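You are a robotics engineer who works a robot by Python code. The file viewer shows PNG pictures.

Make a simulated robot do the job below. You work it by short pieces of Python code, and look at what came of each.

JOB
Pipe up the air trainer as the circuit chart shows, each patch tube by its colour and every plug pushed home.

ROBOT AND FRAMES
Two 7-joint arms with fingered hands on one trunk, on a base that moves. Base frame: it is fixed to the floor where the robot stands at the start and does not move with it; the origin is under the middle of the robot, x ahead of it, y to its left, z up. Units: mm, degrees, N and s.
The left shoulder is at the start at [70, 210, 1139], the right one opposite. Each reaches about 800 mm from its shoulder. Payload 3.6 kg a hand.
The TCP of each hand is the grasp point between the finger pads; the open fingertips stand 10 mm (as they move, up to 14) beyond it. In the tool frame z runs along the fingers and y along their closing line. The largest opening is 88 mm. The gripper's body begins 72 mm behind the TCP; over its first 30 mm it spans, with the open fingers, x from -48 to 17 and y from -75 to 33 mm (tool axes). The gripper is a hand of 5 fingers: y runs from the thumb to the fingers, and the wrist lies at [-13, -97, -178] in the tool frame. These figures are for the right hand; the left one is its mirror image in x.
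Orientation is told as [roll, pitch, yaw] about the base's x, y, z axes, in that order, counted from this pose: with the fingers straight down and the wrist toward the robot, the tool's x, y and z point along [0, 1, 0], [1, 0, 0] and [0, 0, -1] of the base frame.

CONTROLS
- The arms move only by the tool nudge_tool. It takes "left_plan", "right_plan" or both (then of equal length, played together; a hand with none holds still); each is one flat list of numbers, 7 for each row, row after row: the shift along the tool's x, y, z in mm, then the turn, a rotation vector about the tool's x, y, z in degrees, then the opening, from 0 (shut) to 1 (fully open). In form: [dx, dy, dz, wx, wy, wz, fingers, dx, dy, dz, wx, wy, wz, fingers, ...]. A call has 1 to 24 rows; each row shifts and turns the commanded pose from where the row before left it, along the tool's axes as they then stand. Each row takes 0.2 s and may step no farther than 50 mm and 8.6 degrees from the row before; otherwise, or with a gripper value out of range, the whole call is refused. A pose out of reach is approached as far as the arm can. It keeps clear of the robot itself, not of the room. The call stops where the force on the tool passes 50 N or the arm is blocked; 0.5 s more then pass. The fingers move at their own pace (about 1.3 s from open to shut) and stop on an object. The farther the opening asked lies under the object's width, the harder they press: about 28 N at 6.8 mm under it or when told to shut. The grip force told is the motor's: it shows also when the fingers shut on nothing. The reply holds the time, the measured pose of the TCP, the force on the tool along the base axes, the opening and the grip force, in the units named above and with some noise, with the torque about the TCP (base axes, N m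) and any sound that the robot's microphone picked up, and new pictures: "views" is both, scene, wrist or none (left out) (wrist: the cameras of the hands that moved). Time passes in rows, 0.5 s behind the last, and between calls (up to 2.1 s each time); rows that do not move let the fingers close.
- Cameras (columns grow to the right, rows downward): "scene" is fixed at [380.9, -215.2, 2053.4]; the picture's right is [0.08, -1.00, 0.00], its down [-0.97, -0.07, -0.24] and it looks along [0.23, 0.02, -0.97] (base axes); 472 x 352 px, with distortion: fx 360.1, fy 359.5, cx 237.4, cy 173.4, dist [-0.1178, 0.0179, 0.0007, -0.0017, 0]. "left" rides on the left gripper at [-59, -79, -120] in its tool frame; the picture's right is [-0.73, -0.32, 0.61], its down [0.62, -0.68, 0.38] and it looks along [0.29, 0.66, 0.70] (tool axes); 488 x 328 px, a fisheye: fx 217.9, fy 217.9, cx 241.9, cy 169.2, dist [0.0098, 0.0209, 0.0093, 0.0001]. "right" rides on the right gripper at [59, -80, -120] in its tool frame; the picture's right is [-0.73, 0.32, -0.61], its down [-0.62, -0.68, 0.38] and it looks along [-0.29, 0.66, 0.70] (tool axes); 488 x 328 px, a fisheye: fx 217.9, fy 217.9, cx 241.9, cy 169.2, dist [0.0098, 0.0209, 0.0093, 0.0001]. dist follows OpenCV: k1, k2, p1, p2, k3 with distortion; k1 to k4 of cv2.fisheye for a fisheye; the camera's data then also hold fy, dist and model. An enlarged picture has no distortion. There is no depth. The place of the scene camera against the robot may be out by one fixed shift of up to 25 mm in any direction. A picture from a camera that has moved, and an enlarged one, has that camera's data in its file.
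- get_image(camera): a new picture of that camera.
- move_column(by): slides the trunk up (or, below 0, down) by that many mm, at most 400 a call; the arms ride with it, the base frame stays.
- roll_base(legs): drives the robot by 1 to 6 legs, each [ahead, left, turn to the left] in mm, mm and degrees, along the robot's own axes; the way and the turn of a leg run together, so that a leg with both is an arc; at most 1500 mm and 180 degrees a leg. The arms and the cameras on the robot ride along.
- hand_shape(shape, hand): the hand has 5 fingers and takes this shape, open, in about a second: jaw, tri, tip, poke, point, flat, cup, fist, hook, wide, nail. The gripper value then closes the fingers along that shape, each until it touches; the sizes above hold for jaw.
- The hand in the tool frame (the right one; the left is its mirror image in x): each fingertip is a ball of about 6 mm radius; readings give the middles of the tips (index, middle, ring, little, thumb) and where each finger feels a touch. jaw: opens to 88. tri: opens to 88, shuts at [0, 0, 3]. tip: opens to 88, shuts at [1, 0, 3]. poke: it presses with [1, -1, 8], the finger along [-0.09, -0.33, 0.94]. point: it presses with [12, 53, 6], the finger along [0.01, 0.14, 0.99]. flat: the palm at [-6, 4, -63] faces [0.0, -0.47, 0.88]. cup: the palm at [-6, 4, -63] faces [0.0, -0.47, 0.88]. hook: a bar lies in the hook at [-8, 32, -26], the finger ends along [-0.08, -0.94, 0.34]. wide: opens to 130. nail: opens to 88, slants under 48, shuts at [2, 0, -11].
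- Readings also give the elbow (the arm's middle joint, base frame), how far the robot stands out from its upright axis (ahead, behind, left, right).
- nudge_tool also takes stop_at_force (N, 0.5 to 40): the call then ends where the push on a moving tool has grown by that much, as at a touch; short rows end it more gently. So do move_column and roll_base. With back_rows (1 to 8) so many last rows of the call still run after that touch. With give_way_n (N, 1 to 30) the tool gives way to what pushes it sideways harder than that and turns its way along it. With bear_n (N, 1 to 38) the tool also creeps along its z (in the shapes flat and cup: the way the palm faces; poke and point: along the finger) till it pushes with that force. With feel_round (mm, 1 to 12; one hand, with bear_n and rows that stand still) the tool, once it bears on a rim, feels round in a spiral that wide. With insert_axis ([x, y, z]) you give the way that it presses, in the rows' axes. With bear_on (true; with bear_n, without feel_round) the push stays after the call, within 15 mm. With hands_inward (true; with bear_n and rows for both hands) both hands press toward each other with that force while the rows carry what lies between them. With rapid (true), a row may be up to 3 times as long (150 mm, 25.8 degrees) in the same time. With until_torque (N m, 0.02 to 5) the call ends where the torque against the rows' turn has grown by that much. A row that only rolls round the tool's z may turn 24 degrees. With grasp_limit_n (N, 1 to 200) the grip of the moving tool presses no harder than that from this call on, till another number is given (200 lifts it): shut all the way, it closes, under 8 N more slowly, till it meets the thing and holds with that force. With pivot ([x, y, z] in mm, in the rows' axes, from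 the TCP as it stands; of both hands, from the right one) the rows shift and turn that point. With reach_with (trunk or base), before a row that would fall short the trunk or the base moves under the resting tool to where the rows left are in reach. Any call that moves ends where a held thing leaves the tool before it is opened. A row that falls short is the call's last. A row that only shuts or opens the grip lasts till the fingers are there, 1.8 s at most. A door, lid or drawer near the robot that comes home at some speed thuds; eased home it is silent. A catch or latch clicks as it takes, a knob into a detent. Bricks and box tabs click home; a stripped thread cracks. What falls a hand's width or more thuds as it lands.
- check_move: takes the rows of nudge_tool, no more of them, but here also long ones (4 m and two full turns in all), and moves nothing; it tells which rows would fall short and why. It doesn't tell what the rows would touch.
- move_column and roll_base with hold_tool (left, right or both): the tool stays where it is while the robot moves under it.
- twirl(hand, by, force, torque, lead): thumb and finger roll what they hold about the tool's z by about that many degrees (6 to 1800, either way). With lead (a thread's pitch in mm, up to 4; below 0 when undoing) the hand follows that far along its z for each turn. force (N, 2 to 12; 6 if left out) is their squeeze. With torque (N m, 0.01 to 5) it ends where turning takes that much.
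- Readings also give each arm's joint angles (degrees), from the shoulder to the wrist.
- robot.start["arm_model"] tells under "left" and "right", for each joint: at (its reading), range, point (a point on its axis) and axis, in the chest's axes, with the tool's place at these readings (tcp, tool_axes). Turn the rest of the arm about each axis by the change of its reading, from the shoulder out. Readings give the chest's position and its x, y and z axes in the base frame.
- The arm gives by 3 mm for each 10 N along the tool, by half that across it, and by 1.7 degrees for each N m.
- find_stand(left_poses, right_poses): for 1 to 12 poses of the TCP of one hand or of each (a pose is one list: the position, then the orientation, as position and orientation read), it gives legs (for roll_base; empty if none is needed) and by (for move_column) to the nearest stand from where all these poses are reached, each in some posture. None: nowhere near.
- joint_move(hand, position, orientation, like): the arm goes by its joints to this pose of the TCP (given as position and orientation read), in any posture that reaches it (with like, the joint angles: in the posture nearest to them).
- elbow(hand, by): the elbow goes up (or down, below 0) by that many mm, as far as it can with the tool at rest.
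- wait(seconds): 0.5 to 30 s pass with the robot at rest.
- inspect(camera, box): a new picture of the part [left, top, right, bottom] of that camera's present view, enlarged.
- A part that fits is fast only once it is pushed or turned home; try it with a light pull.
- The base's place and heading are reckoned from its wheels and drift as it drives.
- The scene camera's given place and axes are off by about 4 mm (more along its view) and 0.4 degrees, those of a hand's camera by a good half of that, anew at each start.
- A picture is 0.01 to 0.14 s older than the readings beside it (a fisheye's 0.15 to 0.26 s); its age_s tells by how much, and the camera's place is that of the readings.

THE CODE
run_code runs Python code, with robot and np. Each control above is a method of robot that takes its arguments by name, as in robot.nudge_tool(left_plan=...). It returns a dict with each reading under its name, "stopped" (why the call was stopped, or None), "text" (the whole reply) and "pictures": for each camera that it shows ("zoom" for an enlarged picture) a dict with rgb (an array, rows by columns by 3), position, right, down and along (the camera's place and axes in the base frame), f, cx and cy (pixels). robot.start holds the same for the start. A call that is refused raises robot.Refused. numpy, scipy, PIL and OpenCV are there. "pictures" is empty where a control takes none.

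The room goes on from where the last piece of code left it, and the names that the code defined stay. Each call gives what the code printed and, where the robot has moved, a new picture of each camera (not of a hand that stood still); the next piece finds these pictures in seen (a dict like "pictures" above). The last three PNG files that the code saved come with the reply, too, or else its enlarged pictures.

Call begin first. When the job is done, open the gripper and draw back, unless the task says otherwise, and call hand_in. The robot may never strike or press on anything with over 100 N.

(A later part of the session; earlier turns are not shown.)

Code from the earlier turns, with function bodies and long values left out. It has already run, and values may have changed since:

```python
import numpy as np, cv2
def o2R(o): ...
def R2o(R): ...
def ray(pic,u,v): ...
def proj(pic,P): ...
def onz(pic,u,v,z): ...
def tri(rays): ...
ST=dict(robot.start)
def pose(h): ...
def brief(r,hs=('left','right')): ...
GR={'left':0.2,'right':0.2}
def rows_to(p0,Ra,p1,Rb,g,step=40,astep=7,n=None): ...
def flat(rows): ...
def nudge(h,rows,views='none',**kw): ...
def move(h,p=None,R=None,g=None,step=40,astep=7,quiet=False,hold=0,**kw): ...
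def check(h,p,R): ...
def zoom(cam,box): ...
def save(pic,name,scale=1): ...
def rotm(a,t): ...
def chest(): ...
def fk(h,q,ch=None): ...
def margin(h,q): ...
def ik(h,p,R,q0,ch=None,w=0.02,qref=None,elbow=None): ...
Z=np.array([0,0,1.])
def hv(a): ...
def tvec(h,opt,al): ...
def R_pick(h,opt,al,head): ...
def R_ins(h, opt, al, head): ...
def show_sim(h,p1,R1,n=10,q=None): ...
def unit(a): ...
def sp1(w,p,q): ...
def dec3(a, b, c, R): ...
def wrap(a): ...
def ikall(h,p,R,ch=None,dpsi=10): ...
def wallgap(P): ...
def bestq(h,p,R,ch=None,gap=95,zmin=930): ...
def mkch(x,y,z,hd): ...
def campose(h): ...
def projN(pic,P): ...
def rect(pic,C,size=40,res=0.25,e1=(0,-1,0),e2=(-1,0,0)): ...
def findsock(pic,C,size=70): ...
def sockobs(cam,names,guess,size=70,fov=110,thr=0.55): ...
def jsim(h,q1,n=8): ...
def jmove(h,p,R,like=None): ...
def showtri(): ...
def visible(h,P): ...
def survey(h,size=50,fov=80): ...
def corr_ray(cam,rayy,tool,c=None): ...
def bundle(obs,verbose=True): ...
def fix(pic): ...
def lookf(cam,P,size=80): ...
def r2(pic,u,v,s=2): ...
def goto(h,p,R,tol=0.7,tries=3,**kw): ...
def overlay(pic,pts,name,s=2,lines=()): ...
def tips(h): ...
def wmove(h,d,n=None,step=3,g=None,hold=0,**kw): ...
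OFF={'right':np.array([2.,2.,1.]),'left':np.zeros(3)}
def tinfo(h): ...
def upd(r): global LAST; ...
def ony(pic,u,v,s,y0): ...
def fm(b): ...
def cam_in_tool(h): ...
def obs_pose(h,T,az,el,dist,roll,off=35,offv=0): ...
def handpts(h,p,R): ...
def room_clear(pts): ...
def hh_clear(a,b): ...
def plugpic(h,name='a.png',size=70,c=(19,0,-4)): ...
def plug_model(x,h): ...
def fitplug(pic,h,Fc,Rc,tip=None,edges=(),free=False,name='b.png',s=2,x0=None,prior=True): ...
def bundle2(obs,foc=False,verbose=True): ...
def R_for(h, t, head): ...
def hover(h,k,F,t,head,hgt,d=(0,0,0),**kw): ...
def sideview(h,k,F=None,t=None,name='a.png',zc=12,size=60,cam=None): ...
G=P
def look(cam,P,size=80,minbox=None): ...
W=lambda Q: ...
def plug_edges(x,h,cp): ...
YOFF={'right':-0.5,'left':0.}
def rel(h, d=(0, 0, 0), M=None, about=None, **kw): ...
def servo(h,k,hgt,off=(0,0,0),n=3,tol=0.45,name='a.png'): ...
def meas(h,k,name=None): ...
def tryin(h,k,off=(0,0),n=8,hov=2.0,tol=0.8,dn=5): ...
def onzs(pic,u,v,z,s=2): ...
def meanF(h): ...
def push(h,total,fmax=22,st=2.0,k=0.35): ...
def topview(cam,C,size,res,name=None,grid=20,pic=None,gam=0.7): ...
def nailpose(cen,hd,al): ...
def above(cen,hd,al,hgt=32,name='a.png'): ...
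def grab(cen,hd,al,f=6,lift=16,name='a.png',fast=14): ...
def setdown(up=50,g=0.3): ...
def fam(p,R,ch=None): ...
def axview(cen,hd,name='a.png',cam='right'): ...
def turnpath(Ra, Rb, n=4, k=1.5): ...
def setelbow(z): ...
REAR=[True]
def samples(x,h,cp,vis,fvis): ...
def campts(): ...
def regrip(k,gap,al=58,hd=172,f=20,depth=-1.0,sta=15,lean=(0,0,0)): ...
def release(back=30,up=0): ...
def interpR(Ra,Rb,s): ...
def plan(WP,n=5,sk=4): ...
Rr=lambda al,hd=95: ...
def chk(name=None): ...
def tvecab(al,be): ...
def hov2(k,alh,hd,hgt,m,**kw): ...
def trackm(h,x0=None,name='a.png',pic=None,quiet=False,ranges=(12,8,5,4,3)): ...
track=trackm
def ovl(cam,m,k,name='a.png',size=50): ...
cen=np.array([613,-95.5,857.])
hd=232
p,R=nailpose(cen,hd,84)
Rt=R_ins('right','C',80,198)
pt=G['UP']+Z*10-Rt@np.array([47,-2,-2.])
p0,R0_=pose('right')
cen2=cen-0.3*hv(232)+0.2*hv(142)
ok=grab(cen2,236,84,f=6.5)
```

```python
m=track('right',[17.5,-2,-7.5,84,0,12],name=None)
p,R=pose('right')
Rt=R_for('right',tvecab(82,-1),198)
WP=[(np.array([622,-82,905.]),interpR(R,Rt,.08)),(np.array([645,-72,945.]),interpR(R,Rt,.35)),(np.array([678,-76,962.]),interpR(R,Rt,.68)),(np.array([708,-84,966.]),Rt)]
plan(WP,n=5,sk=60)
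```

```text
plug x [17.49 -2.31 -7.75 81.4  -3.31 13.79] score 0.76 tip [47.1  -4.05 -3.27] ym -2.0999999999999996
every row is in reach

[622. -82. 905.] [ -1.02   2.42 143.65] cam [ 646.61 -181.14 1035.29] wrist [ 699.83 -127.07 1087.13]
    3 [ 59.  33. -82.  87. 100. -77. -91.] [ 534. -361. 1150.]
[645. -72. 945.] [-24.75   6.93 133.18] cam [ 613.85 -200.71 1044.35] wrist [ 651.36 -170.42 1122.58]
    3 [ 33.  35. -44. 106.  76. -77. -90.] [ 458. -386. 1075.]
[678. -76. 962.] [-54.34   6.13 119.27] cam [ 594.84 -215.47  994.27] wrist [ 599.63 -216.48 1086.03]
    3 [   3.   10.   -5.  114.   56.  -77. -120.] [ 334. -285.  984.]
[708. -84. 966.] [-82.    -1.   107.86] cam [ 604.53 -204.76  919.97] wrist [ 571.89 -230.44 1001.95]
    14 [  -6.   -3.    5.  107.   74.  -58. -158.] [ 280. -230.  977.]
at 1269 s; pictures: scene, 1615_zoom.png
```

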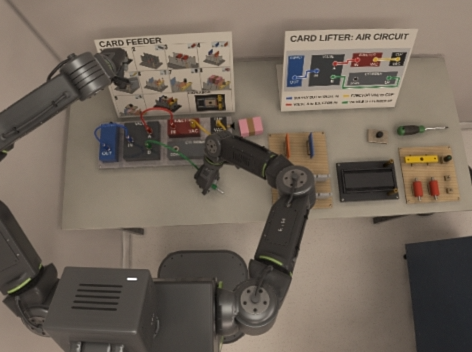

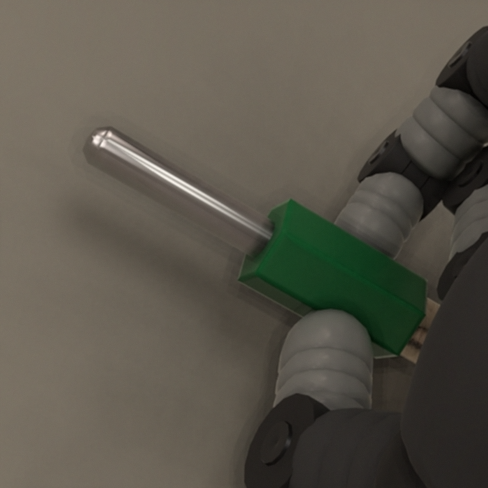

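```python
for pb,Rb in WP:
    r=move('right',pb,Rb,step=10,astep=4.5);tinfo('right')
    if r['stopped'] or ST['right_finger_force']<4: break
print(ST['right_elbow'])
m=meas('right','UP','a.png')
topview('left',[700,0,930],(360,260),0.36,'c.png',grid=50)
```

```text
right p [619.0, -82.2, 905.6] o [-0.8, 2.3, 143.6] F [0.2, 0.0, 0.3] w 8.6 gf 6.7 q [73.1, 33.5, -101.4, 88.7, 112.8, -65.9, -93.4]
   err [-3.  -0.2  0.6] ang 0.26
   touch [[3.1, 4.4, -11.7], None, None, None, [1.8, -9.9, -10.0]] tips [[3.1, 8.3, -11.7], [1.8, -13.2, -11.2]]
right p [645.5, -74.0, 945.7] o [-24.7, 6.7, 133.2] F [0.4, 0.3, -1.2] w 8.5 gf 6.5 q [72.7, 46.5, -97.5, 106.5, 99.0, -44.3, -88.1]
   err [ 0.5 -2.   0.7] ang 0.24
   touch [[2.8, 4.4, -12.3], None, None, None, [2.8, -9.3, -10.1]] tips [[2.9, 8.1, -11.0], [1.8, -13.2, -11.2]]
right p [678.7, -75.0, 962.6] o [-54.4, 6.4, 119.3] F [0.4, -0.5, -0.6] w 8.5 gf 6.6 q [60.5, 56.2, -92.8, 115.0, 62.7, -14.8, -72.5]
   err [0.7 1.  0.6] ang 0.28
   touch [[2.8, 4.6, -12.0], None, None, None, [2.6, -8.5, -10.0]] tips [[2.9, 8.1, -11.0], [1.8, -13.2, -11.2]]
right p [707.8, -83.1, 965.0] o [-81.9, -0.9, 107.8] F [0.3, 0.6, 0.1] w 8.4 gf 6.6 q [17.0, 48.0, -52.9, 107.6, 27.8, 4.7, -70.2]
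   err [-0.2  0.9 -1. ] ang 0.15
   touch [[3.1, 4.6, -12.2], None, None, None, [1.6, -9.3, -9.1]] tips [[2.9, 8.1, -11.0], [1.8, -13.5, -11.3]]
[385.5, -448.3, 1074.5]
  tip-socket [-42.77   1.26  19.46] tilt 5.7 [-0.02 -0.1 ] x [17.6 -3.1 -8.7 84.8 -5.9  9.8] sc 0.84 F [0.3, 0.6, 0.1]
at 1277 s; pictures: scene, right, a.png, c.png
```

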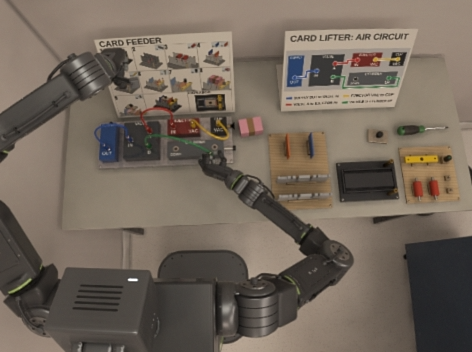

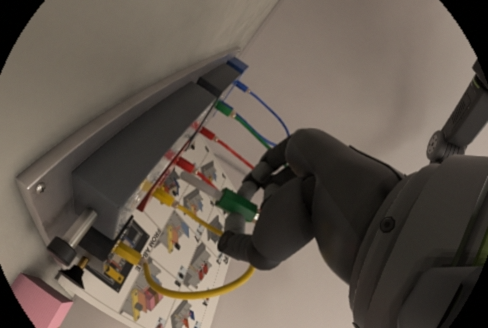

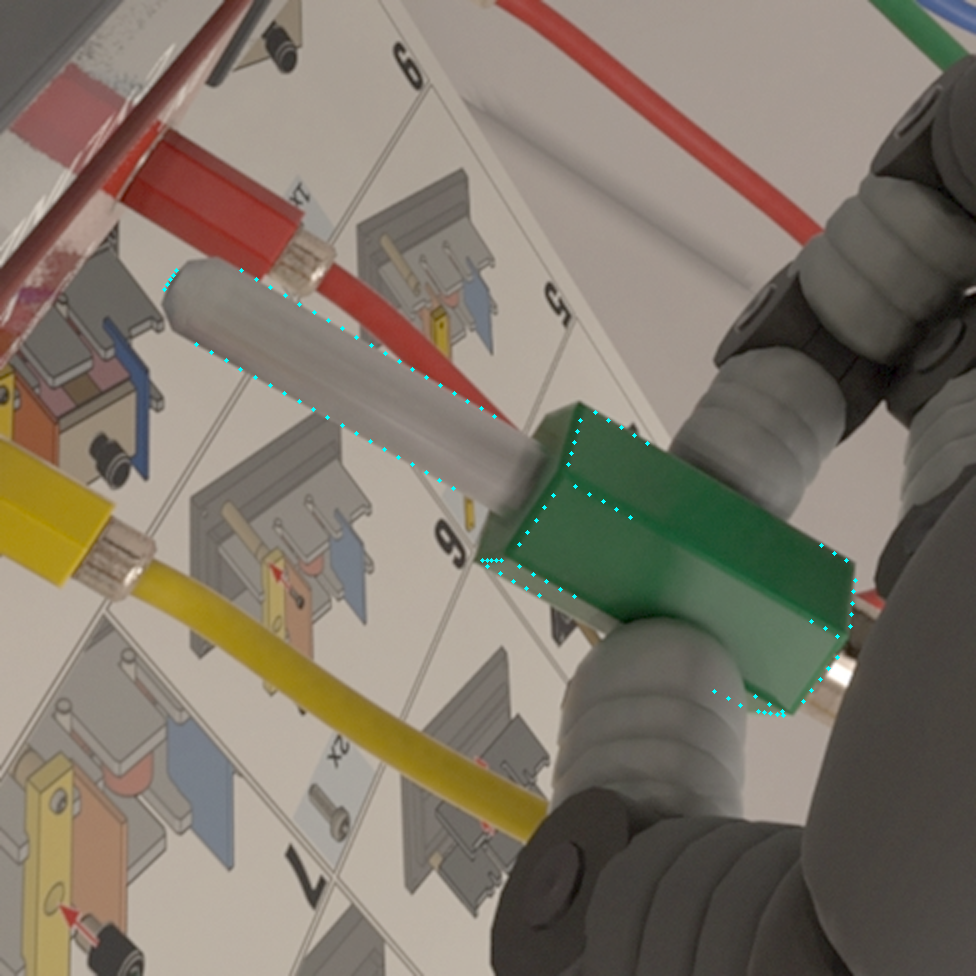

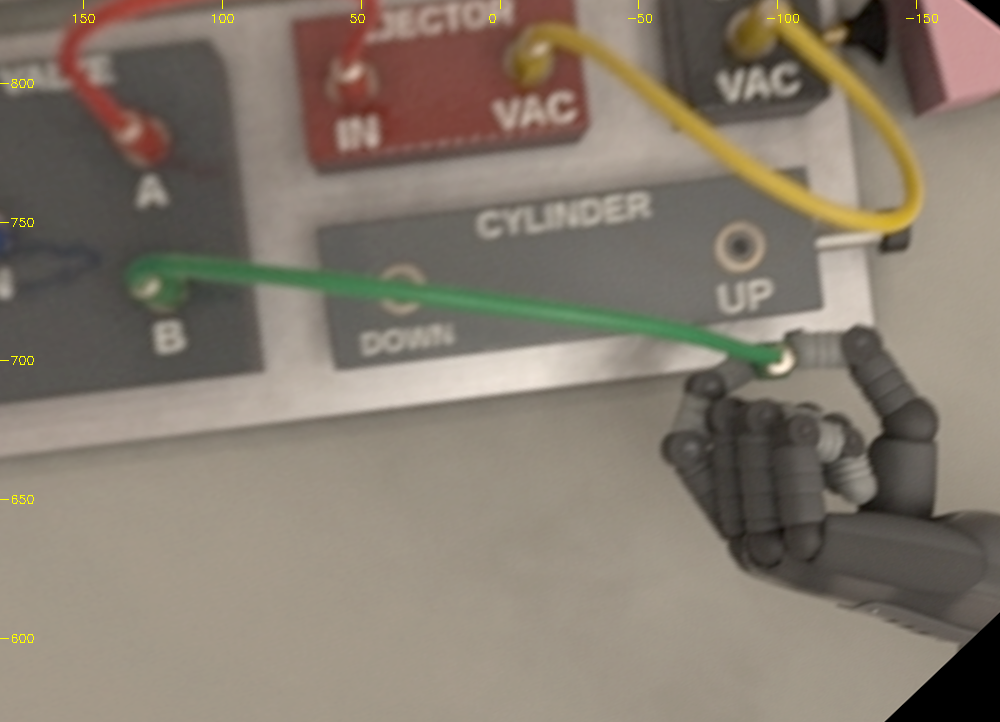

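```python
setelbow(1140)
m=meas('right','UP',None)
t=unit(0.5*m['t']+0.5*tvecab(83,-4.5))
hover('right','UP',m['F'],t,198,6,d=(-14,0,0),step=6,astep=3,tries=1)
hover('right','UP',m['F'],t,198,5,step=4,astep=3,tries=2)
upd(robot.wait(seconds=0.5))
m=meas('right','UP','a.png')
sideview('right','UP',m['F'],m['t'],'b.png',zc=15,size=60)
z=ovl('left',m,'UP','c.png',35)
```

```text
elbow [448.1, -458.2, 1140.0] [43.8, 54.1, -88.2, 107.3, 85.7, 22.1, -116.0]
  tip-socket [-43.12   0.8   19.02] tilt 5.6 [-0.02 -0.1 ] x [17.4 -2.9 -8.5 84.7 -5.9  9.9] sc 0.76 F [1.1, -0.2, -1.3]
right p [736.3, -87.5, 952.8] o [-83.5, -5.3, 107.4] F [-0.6, 0.5, -0.3] w 8.2 gf 6.5 q [47.2, 50.3, -92.4, 97.5, 72.2, 28.7, -97.0]
   err [-0.48  0.1   0.42] elbow [466.2, -445.2, 1133.0] gap 906
   tip-socket [-14.78   0.08   6.48] axis [-0.01 -0.   -1.  ]
right p [747.5, -89.1, 951.6] o [-83.9, -5.3, 107.4] F [0.2, -0.6, -0.5] w 8.2 gf 6.3 q [48.4, 49.0, -93.0, 94.4, 69.8, 29.4, -93.6]
   err [-3.28 -1.5   0.22] elbow [468.4, -437.5, 1135.3] gap 898
   tip-socket [-3.27 -1.41  5.21] axis [ 0.  0. -1.]
  tip-socket [-1.45 -1.54  4.1 ] tilt 0.9 [-0.01 -0.01] x [17.5 -3.1 -8.7 84.8 -5.9  9.5] sc 0.84 F [0.0, 0.6, 0.1]
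view dir [0.66 0.76 0.  ] right [ 0.76 -0.66  0.  ] px/mm 15.0 cam [ 648.89 -198.67  896.09]
[ 694.49   21.53 1424.59]
at 1283 s; pictures: scene, right, a.png, b.png, c.png
```

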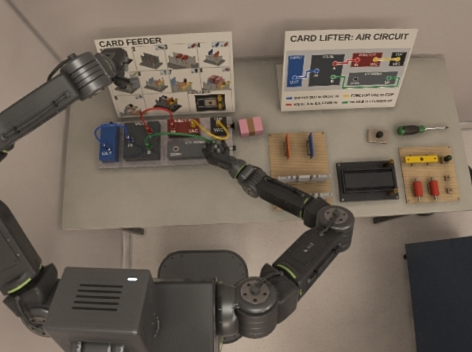

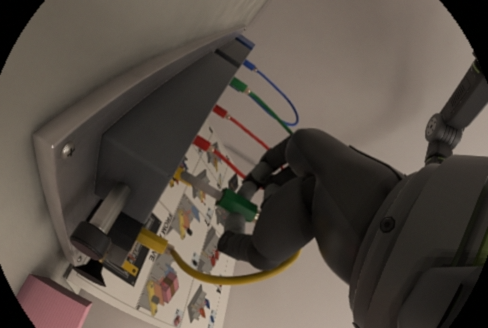

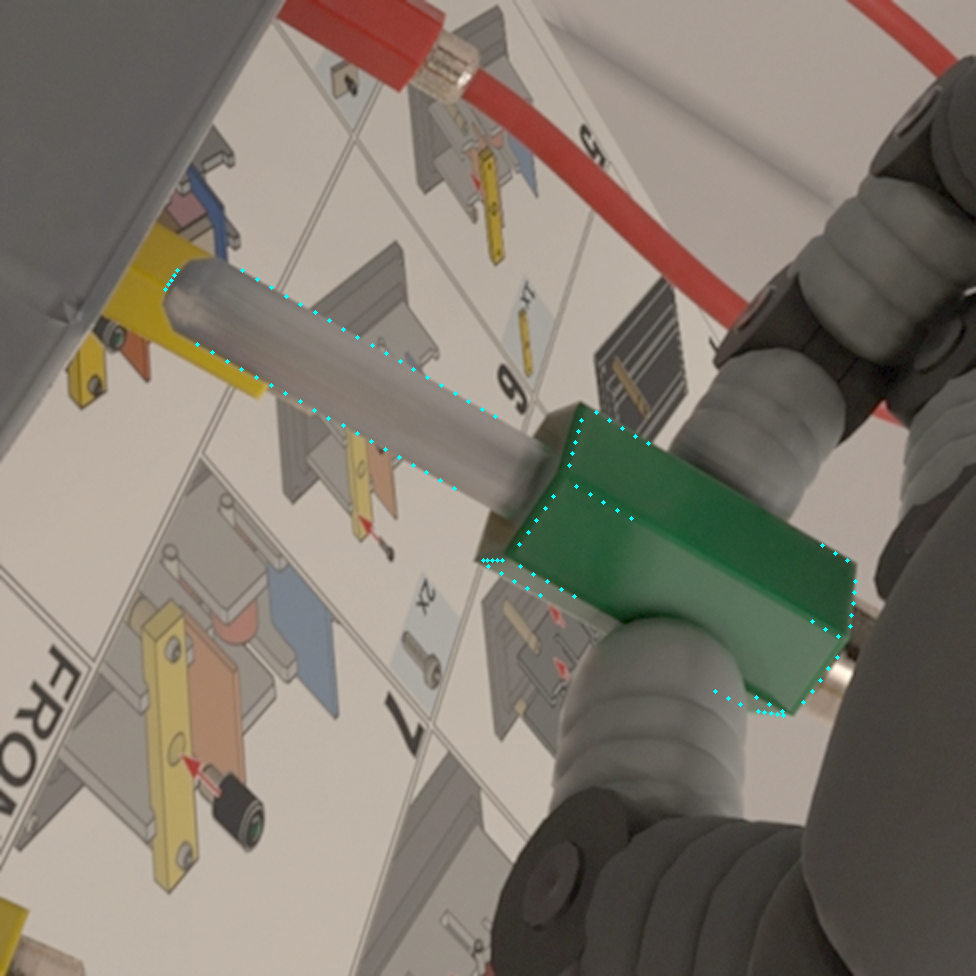

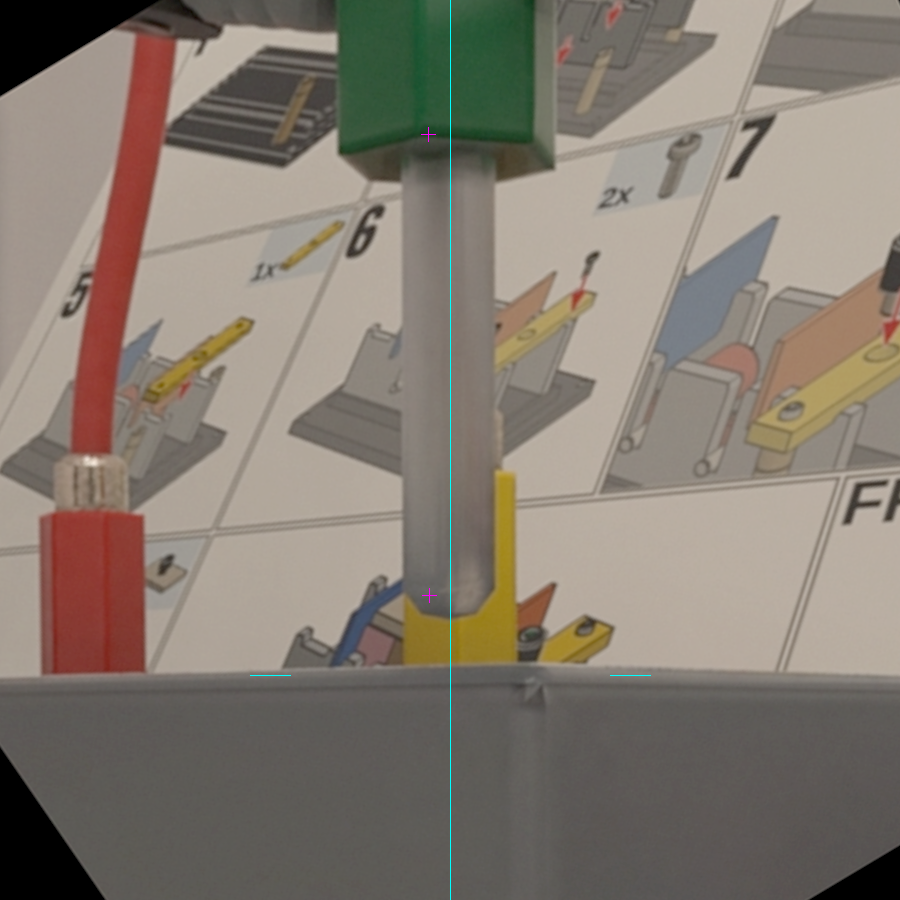

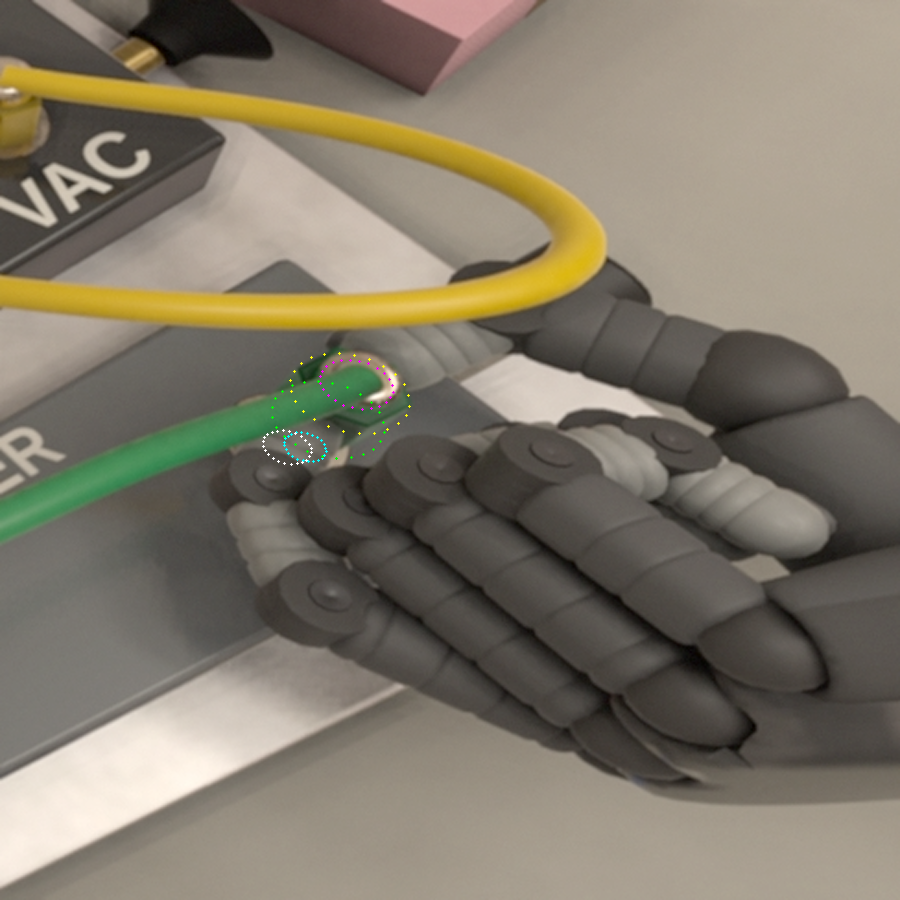

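```python
def avgtip(m,k,n=6):
    E=[]
    for i in range(n):
        upd(robot.wait(seconds=0.5));p,R=pose('right');E.append(p+R@(m['F']+30*m['t'])-G[k])
    E=np.array(E);print('  avg tip-socket',E.mean(0),'sd',E.std(0));return E.mean(0)
e=avgtip(m,'UP')
wmove('right',[-e[0],-e[1],2.5-e[2]],n=2,hold=2)
e=avgtip(m,'UP')
```

```text
avg tip-socket [-3.68 -2.28  5.05] sd [0. 0. 0.]
right p [753.2, -86.2, 948.8] o [-83.9, -5.3, 107.4] F [0.2, -0.6, -0.1] w 8.2 gf 6.4 q [48.7, 48.1, -93.2, 93.0, 69.1, 29.7, -92.6]
  avg tip-socket [1.92 0.74 2.05] sd [0.   0.04 0.  ]
at 1290 s; pictures: scene, right
```

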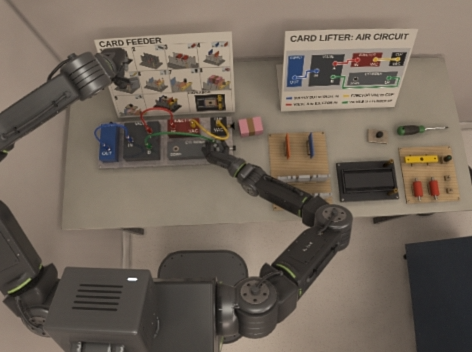

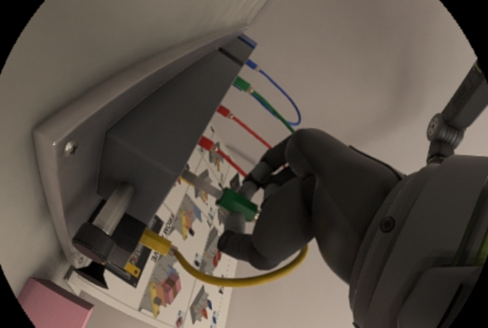

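```python
m=meas('right','UP',None)
sideview('right','UP',m['F'],m['t'],'b.png',zc=15,size=60)
z=ovl('left',m,'UP','c.png',25)
topview('left',[741.4,-92.1,m['Fw'][2]+34],(60,60),0.075,'a.png',grid=5)
```

```text
tip-socket [3.24 3.3  2.11] tilt 1.9 [0.01 0.03] x [18.2 -2.8 -9.1 82.8 -3.9  9.8] sc 0.75 F [-0.3, -0.1, 0.4]
view dir [0.65 0.76 0.  ] right [ 0.76 -0.65  0.  ] px/mm 15.0 cam [ 653.49 -195.37  894.79]
[ 694.39   21.53 1424.59]
at 1290 s; pictures: b.png, c.png, a.png
```

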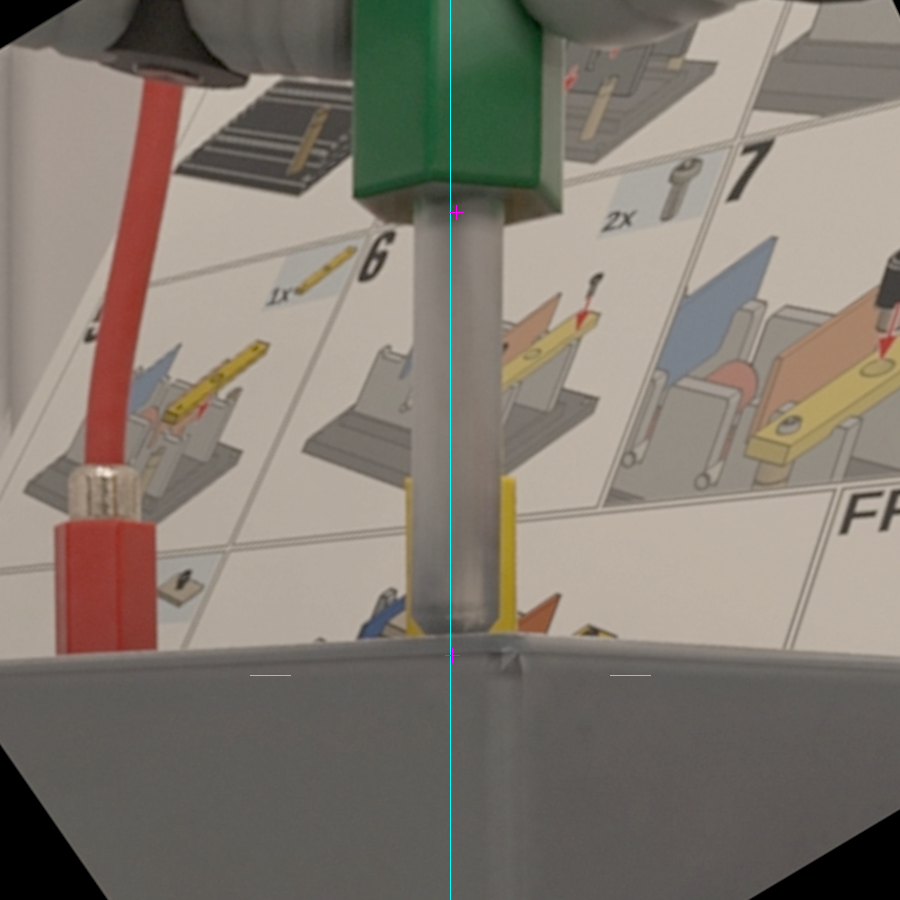

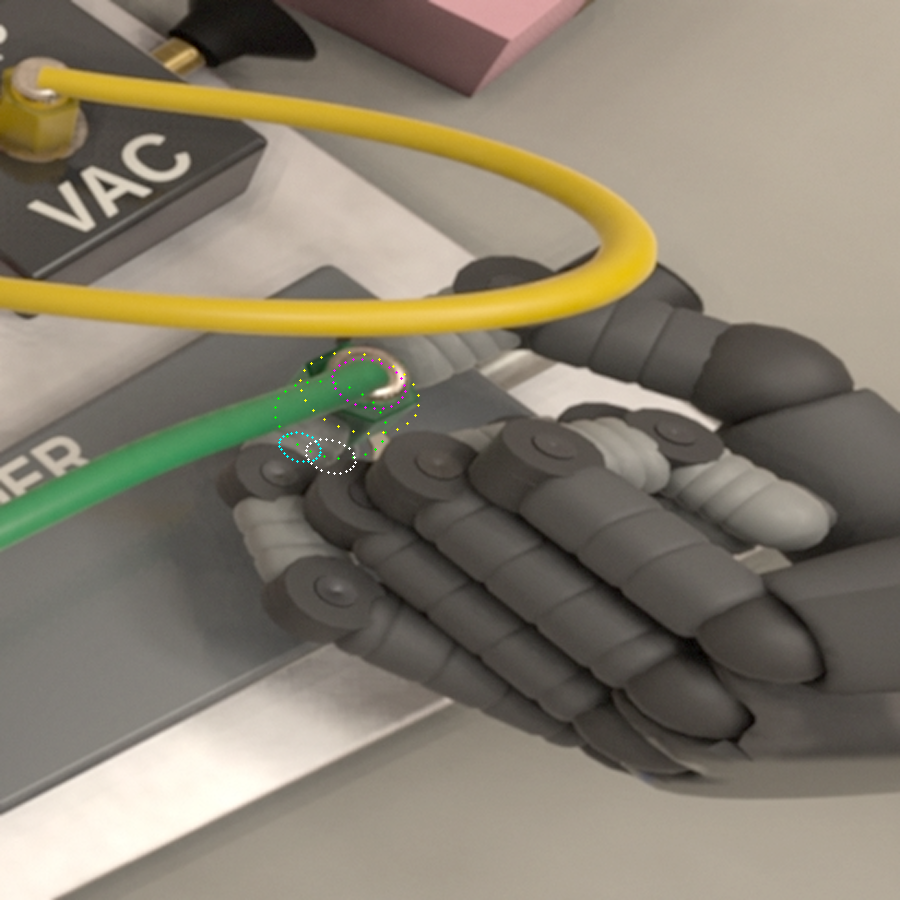

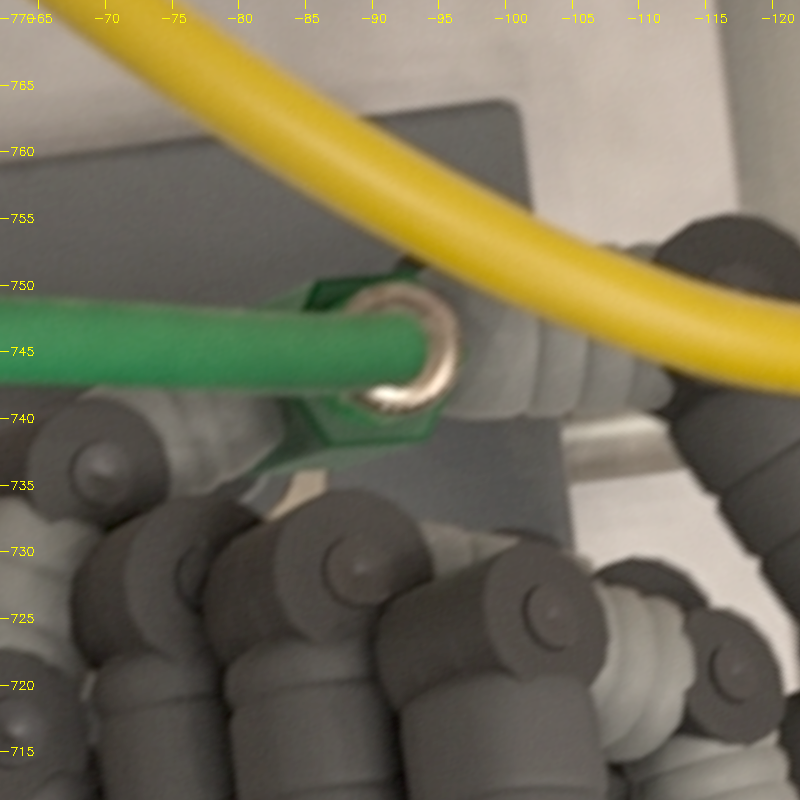

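```python
wmove('right',[-1.7,-1.2,0],n=2,hold=2)
topview('left',[741.4,-92.1,966],(60,60),0.075,'a.png',grid=5)
r=wmove('right',[0,0,-8],step=1,stop_at_force=2.3)
print(meanF('right'))
m=meas('right','UP',None)
sideview('right','UP',m['F'],m['t'],'b.png',zc=15,size=60)
```

```text
right p [751.9, -88.4, 949.2] o [-83.9, -5.3, 107.4] F [-0.2, 1.0, -0.2] w 8.2 gf 6.4 q [48.4, 48.4, -93.1, 93.4, 69.3, 29.6, -93.0]
right p [750.7, -88.9, 940.2] o [-83.9, -5.3, 107.4] F [-0.3, 0.5, -0.3] w 8.2 gf 6.5 q [48.0, 47.7, -93.5, 91.9, 68.2, 30.6, -92.1]
[-0.29 -0.15  0.18]
  tip-socket [-0.85 -2.18 -6.13] tilt 2.7 [-0.03 -0.03] x [17.8 -3.8 -9.8 86.3 -6.6  9.4] sc 0.68 F [0.5, 0.3, -1.4]
view dir [0.65 0.76 0.  ] right [ 0.76 -0.65  0.  ] px/mm 15.0 cam [ 651.29 -197.98  886.3 ]
at 1293 s; pictures: scene, right, a.png, b.png
```

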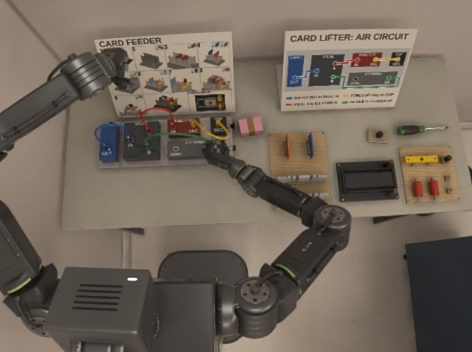

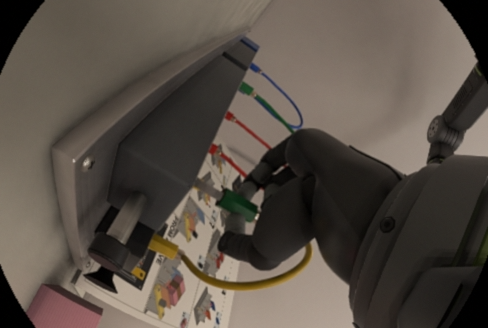

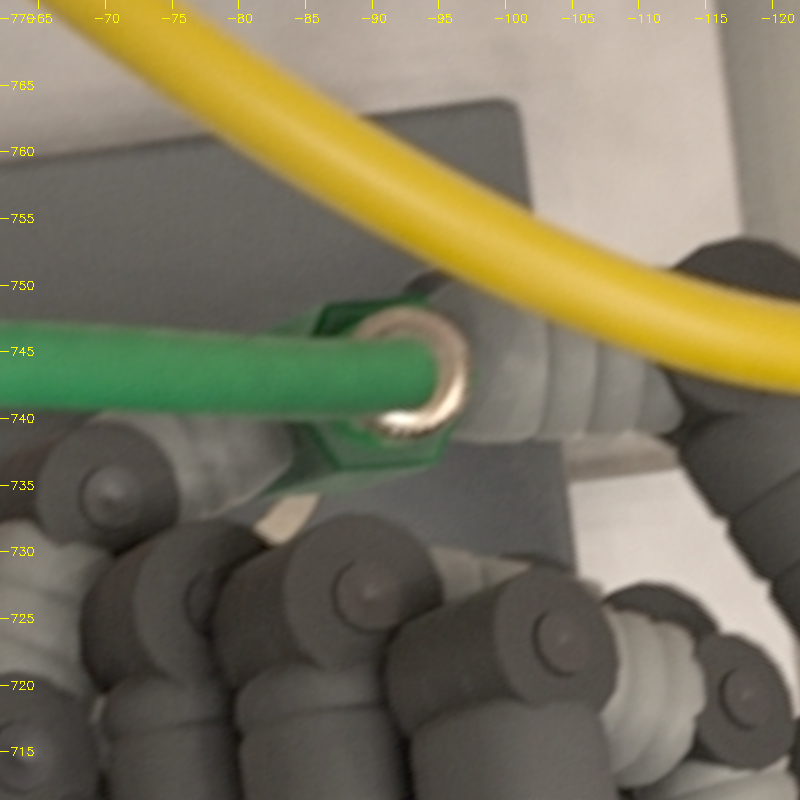

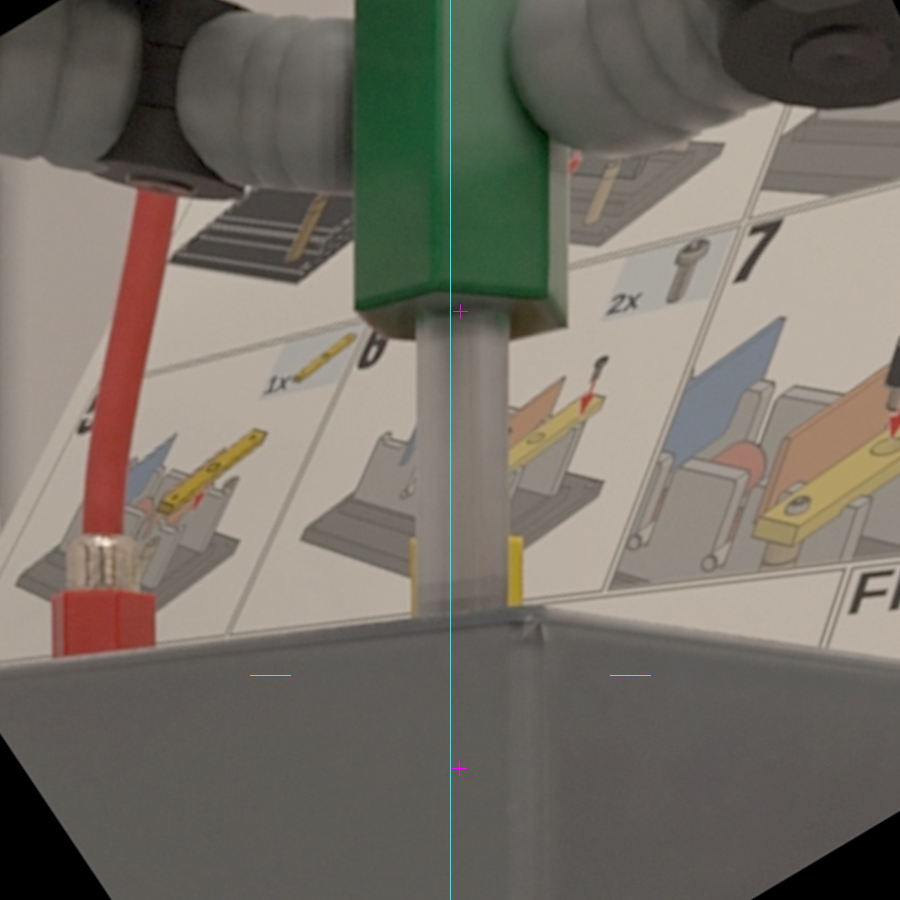

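```python
r=wmove('right',[0,0,-8],step=1,stop_at_force=3.5)
print(meanF('right'));tinfo('right');print(campts())
m=meas('right','UP',None)
sideview('right','UP',m['F'],m['t'],'b.png',zc=20,size=70)
```

```text
right p [751.0, -86.7, 935.0] o [-83.8, -5.3, 107.4] F [0.1, -0.6, 1.4] w 7.8 gf 7.0 q [47.8, 47.1, -93.9, 90.6, 67.3, 31.3, -91.2]
STOPPED stopped in row 8 (right hand): the force on the tool changed by as much as was asked; the commanded pose now lies on the row's line, as far along as the tool got
[-0.67  0.15  0.27]
   touch [[3.7, 5.4, -12.3], None, None, None, [2.0, -10.0, -10.7]] tips [[2.9, 8.1, -11.0], [1.1, -12.9, -12.2]]
[ 646.82 -202.35  878.51]
  tip-socket [ -1.16  -1.39 -11.53] tilt 3.2 [-0.05 -0.02] x [ 17.4  -3.4 -10.   87.3  -5.6  10.5] sc 0.62 F [-0.1, -0.5, 0.7]
view dir [0.65 0.76 0.  ] right [ 0.76 -0.65  0.  ] px/mm 12.857142857142858 cam [ 651.69 -197.68  880.5 ]
at 1296 s; pictures: scene, right, b.png
```

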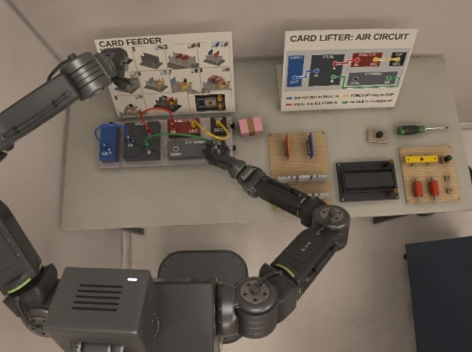

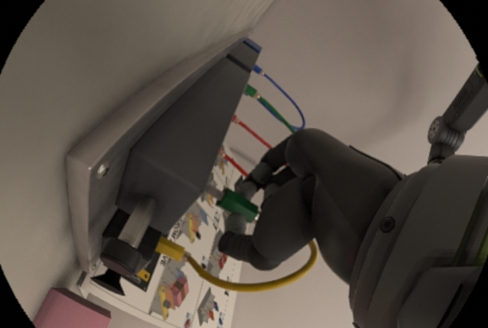

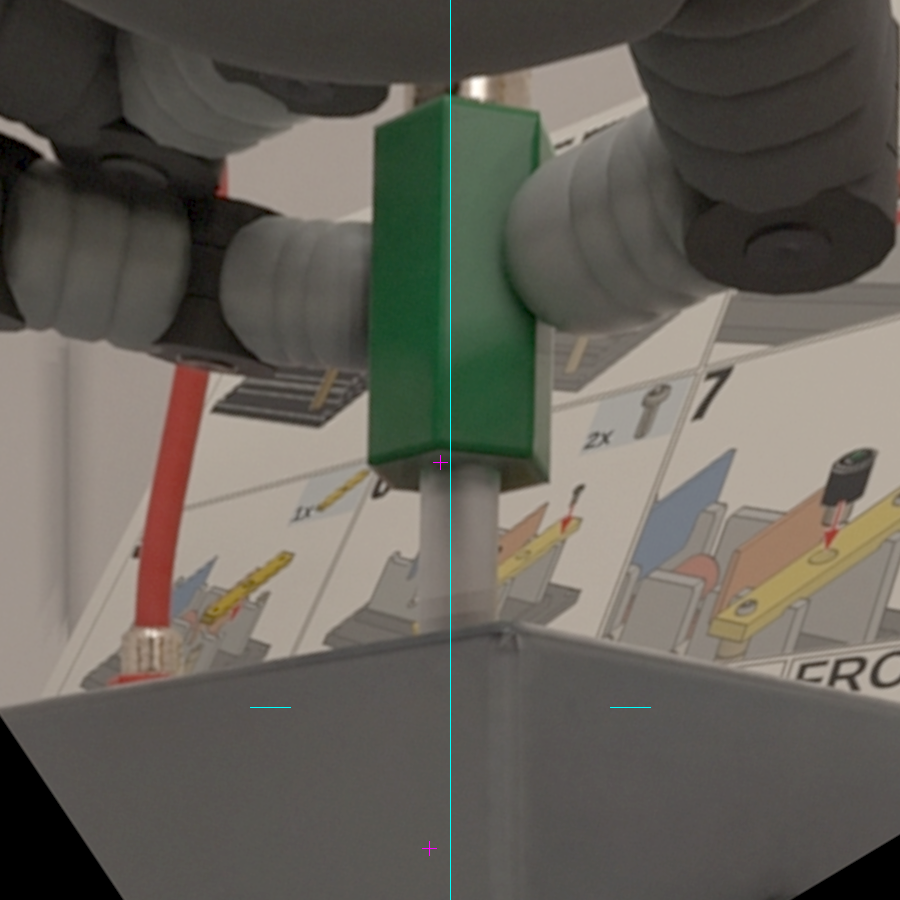

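```python
release(40,12)
wmove('right',[-22,-7,22],step=8)
upd(robot.hand_shape(shape='tip',hand='right'));GR['right']=0.33
wmove('right',[0,0,0],n=1,hold=3)
Rg=R_ins('right','C',58,196)
pg=G['UP']+Z*(18.6+31)-Rg@(np.array([0.3,-0.5,3.0])+OFF['right'])
goto('right',pg-30*Rg[:,2]+[0,0,-8],Rg,tries=1,step=8,astep=5)
sideview('right','UP',None,None,'a.png',zc=35,size=110)
topview('left',[730,-92,950],(160,120),0.16,'b.png',grid=10)
```

```text
right p [743.2, -89.1, 935.4] o [-83.8, -5.3, 107.4] F [0.0, 0.3, 0.3] w 28.4 gf 0.0 q [46.5, 48.2, -93.2, 92.6, 67.9, 31.2, -93.0]
right p [714.3, -99.7, 947.3] o [-83.8, -5.3, 107.4] F [0.6, -0.2, 0.3] w 28.4 gf 0.1 q [43.1, 53.0, -91.0, 100.3, 70.4, 30.2, -98.5]
right p [692.2, -106.7, 968.5] o [-83.8, -5.3, 107.4] F [-0.4, 1.4, 0.3] w 28.4 gf 0.1 q [40.9, 57.8, -88.4, 108.3, 74.3, 28.3, -104.3]
right p [691.8, -107.2, 968.7] o [-83.9, -5.3, 107.4] F [0.3, 0.4, 0.0] w 28.9 gf 0.1 q [40.8, 58.0, -88.5, 108.4, 74.1, 28.4, -104.1]
right p [713.6, -98.7, 960.0] o [-58.3, -0.3, 106.3] F [-0.7, 1.0, 0.3] w 28.8 gf 0.1 q [71.8, 55.5, -110.9, 111.9, 140.2, 12.0, -139.6]
   err [ 0.14  1.16 -1.  ] elbow [488.7, -463.6, 1215.4] gap 926
view dir [0.76 0.66 0.  ] right [ 0.66 -0.76  0.  ] px/mm 8.181818181818182 cam [ 603.06 -212.1   973.06]
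at 1306 s; pictures: scene, right, a.png, b.png
```

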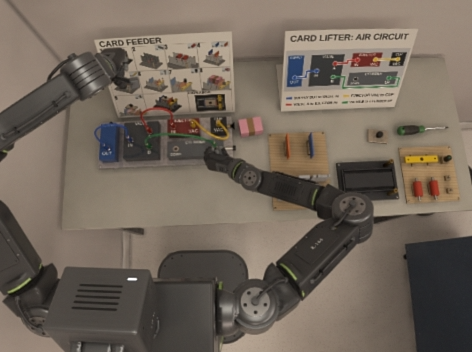

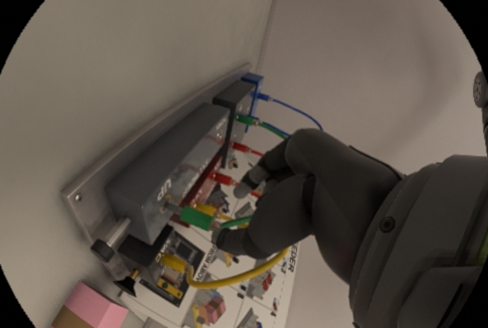

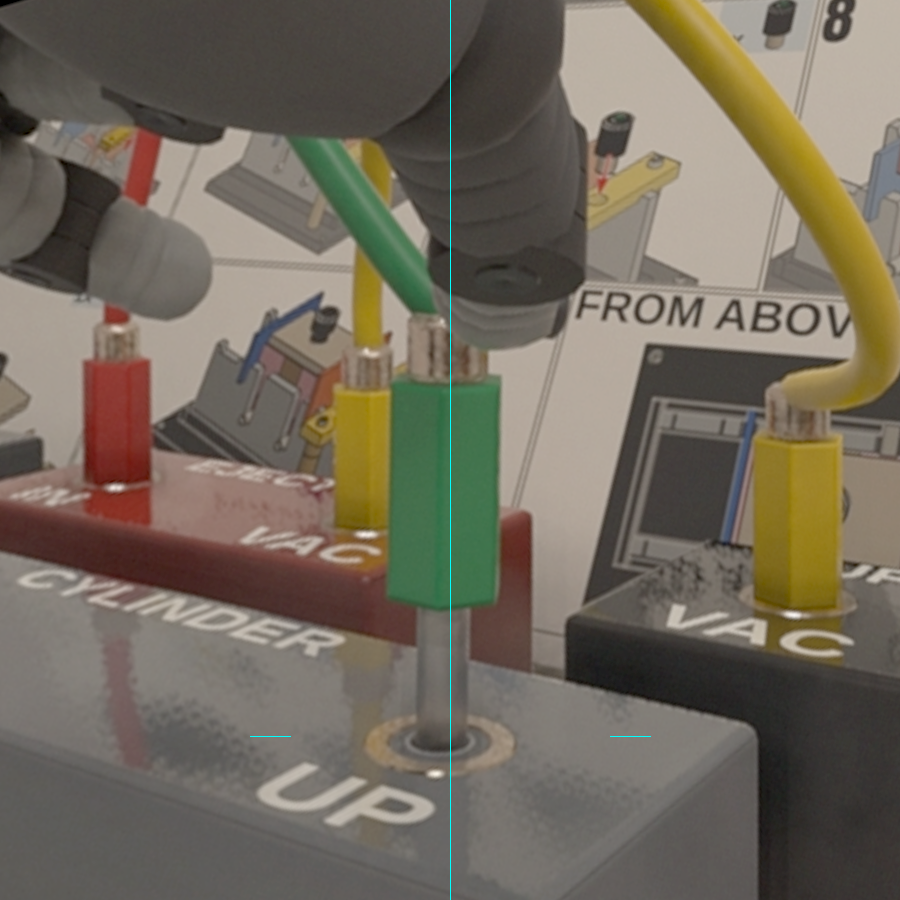

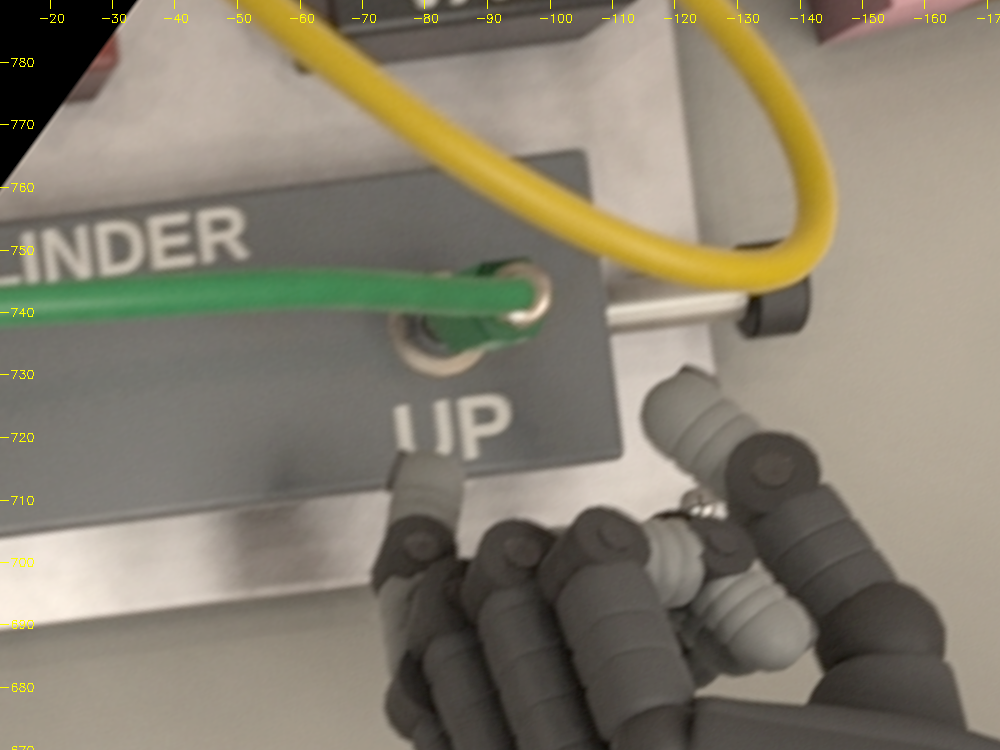

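```python
pg=G['UP']+Z*(17.5+31)+np.array([0.5,-1.2,0])-Rg@(np.array([0.3,-0.5,3.0])+OFF['right'])
goto('right',pg-10*Rg[:,2]+[0,0,-4],Rg,tries=1,step=4,astep=4)
GR['right']=0.26
goto('right',pg,Rg,tries=2,step=3,tol=1.2);tinfo('right')
sideview('right','UP',None,None,'a.png',zc=30,size=90)
topview('left',[741,-92,948],(80,60),0.08,'b.png',grid=10)
```

```text
right p [729.2, -96.6, 954.2] o [-58.0, 0.1, 105.9] F [0.3, 0.8, 0.1] w 28.8 gf 0.1 q [71.1, 53.5, -109.4, 107.8, 139.5, 10.2, -138.0]
   err [-1.07 -0.22  0.9 ] elbow [497.0, -452.8, 1209.6] gap 916
right p [738.3, -93.6, 952.5] o [-58.0, 0.1, 105.9] F [0.0, 1.0, -0.2] w 25.1 gf 0.0 q [70.5, 52.2, -108.3, 105.5, 138.8, 9.1, -137.2]
   err [-0.12  0.45  0.5 ] elbow [498.7, -448.7, 1206.9] gap 913
   touch None tips [[0.1, 18.0, 3.1], [0.5, -17.4, 1.9]]
view dir [0.7  0.72 0.  ] right [ 0.72 -0.7   0.  ] px/mm 10.0 cam [ 630.05 -206.67  967.18]
at 1309 s; pictures: scene, right, a.png, b.png
```

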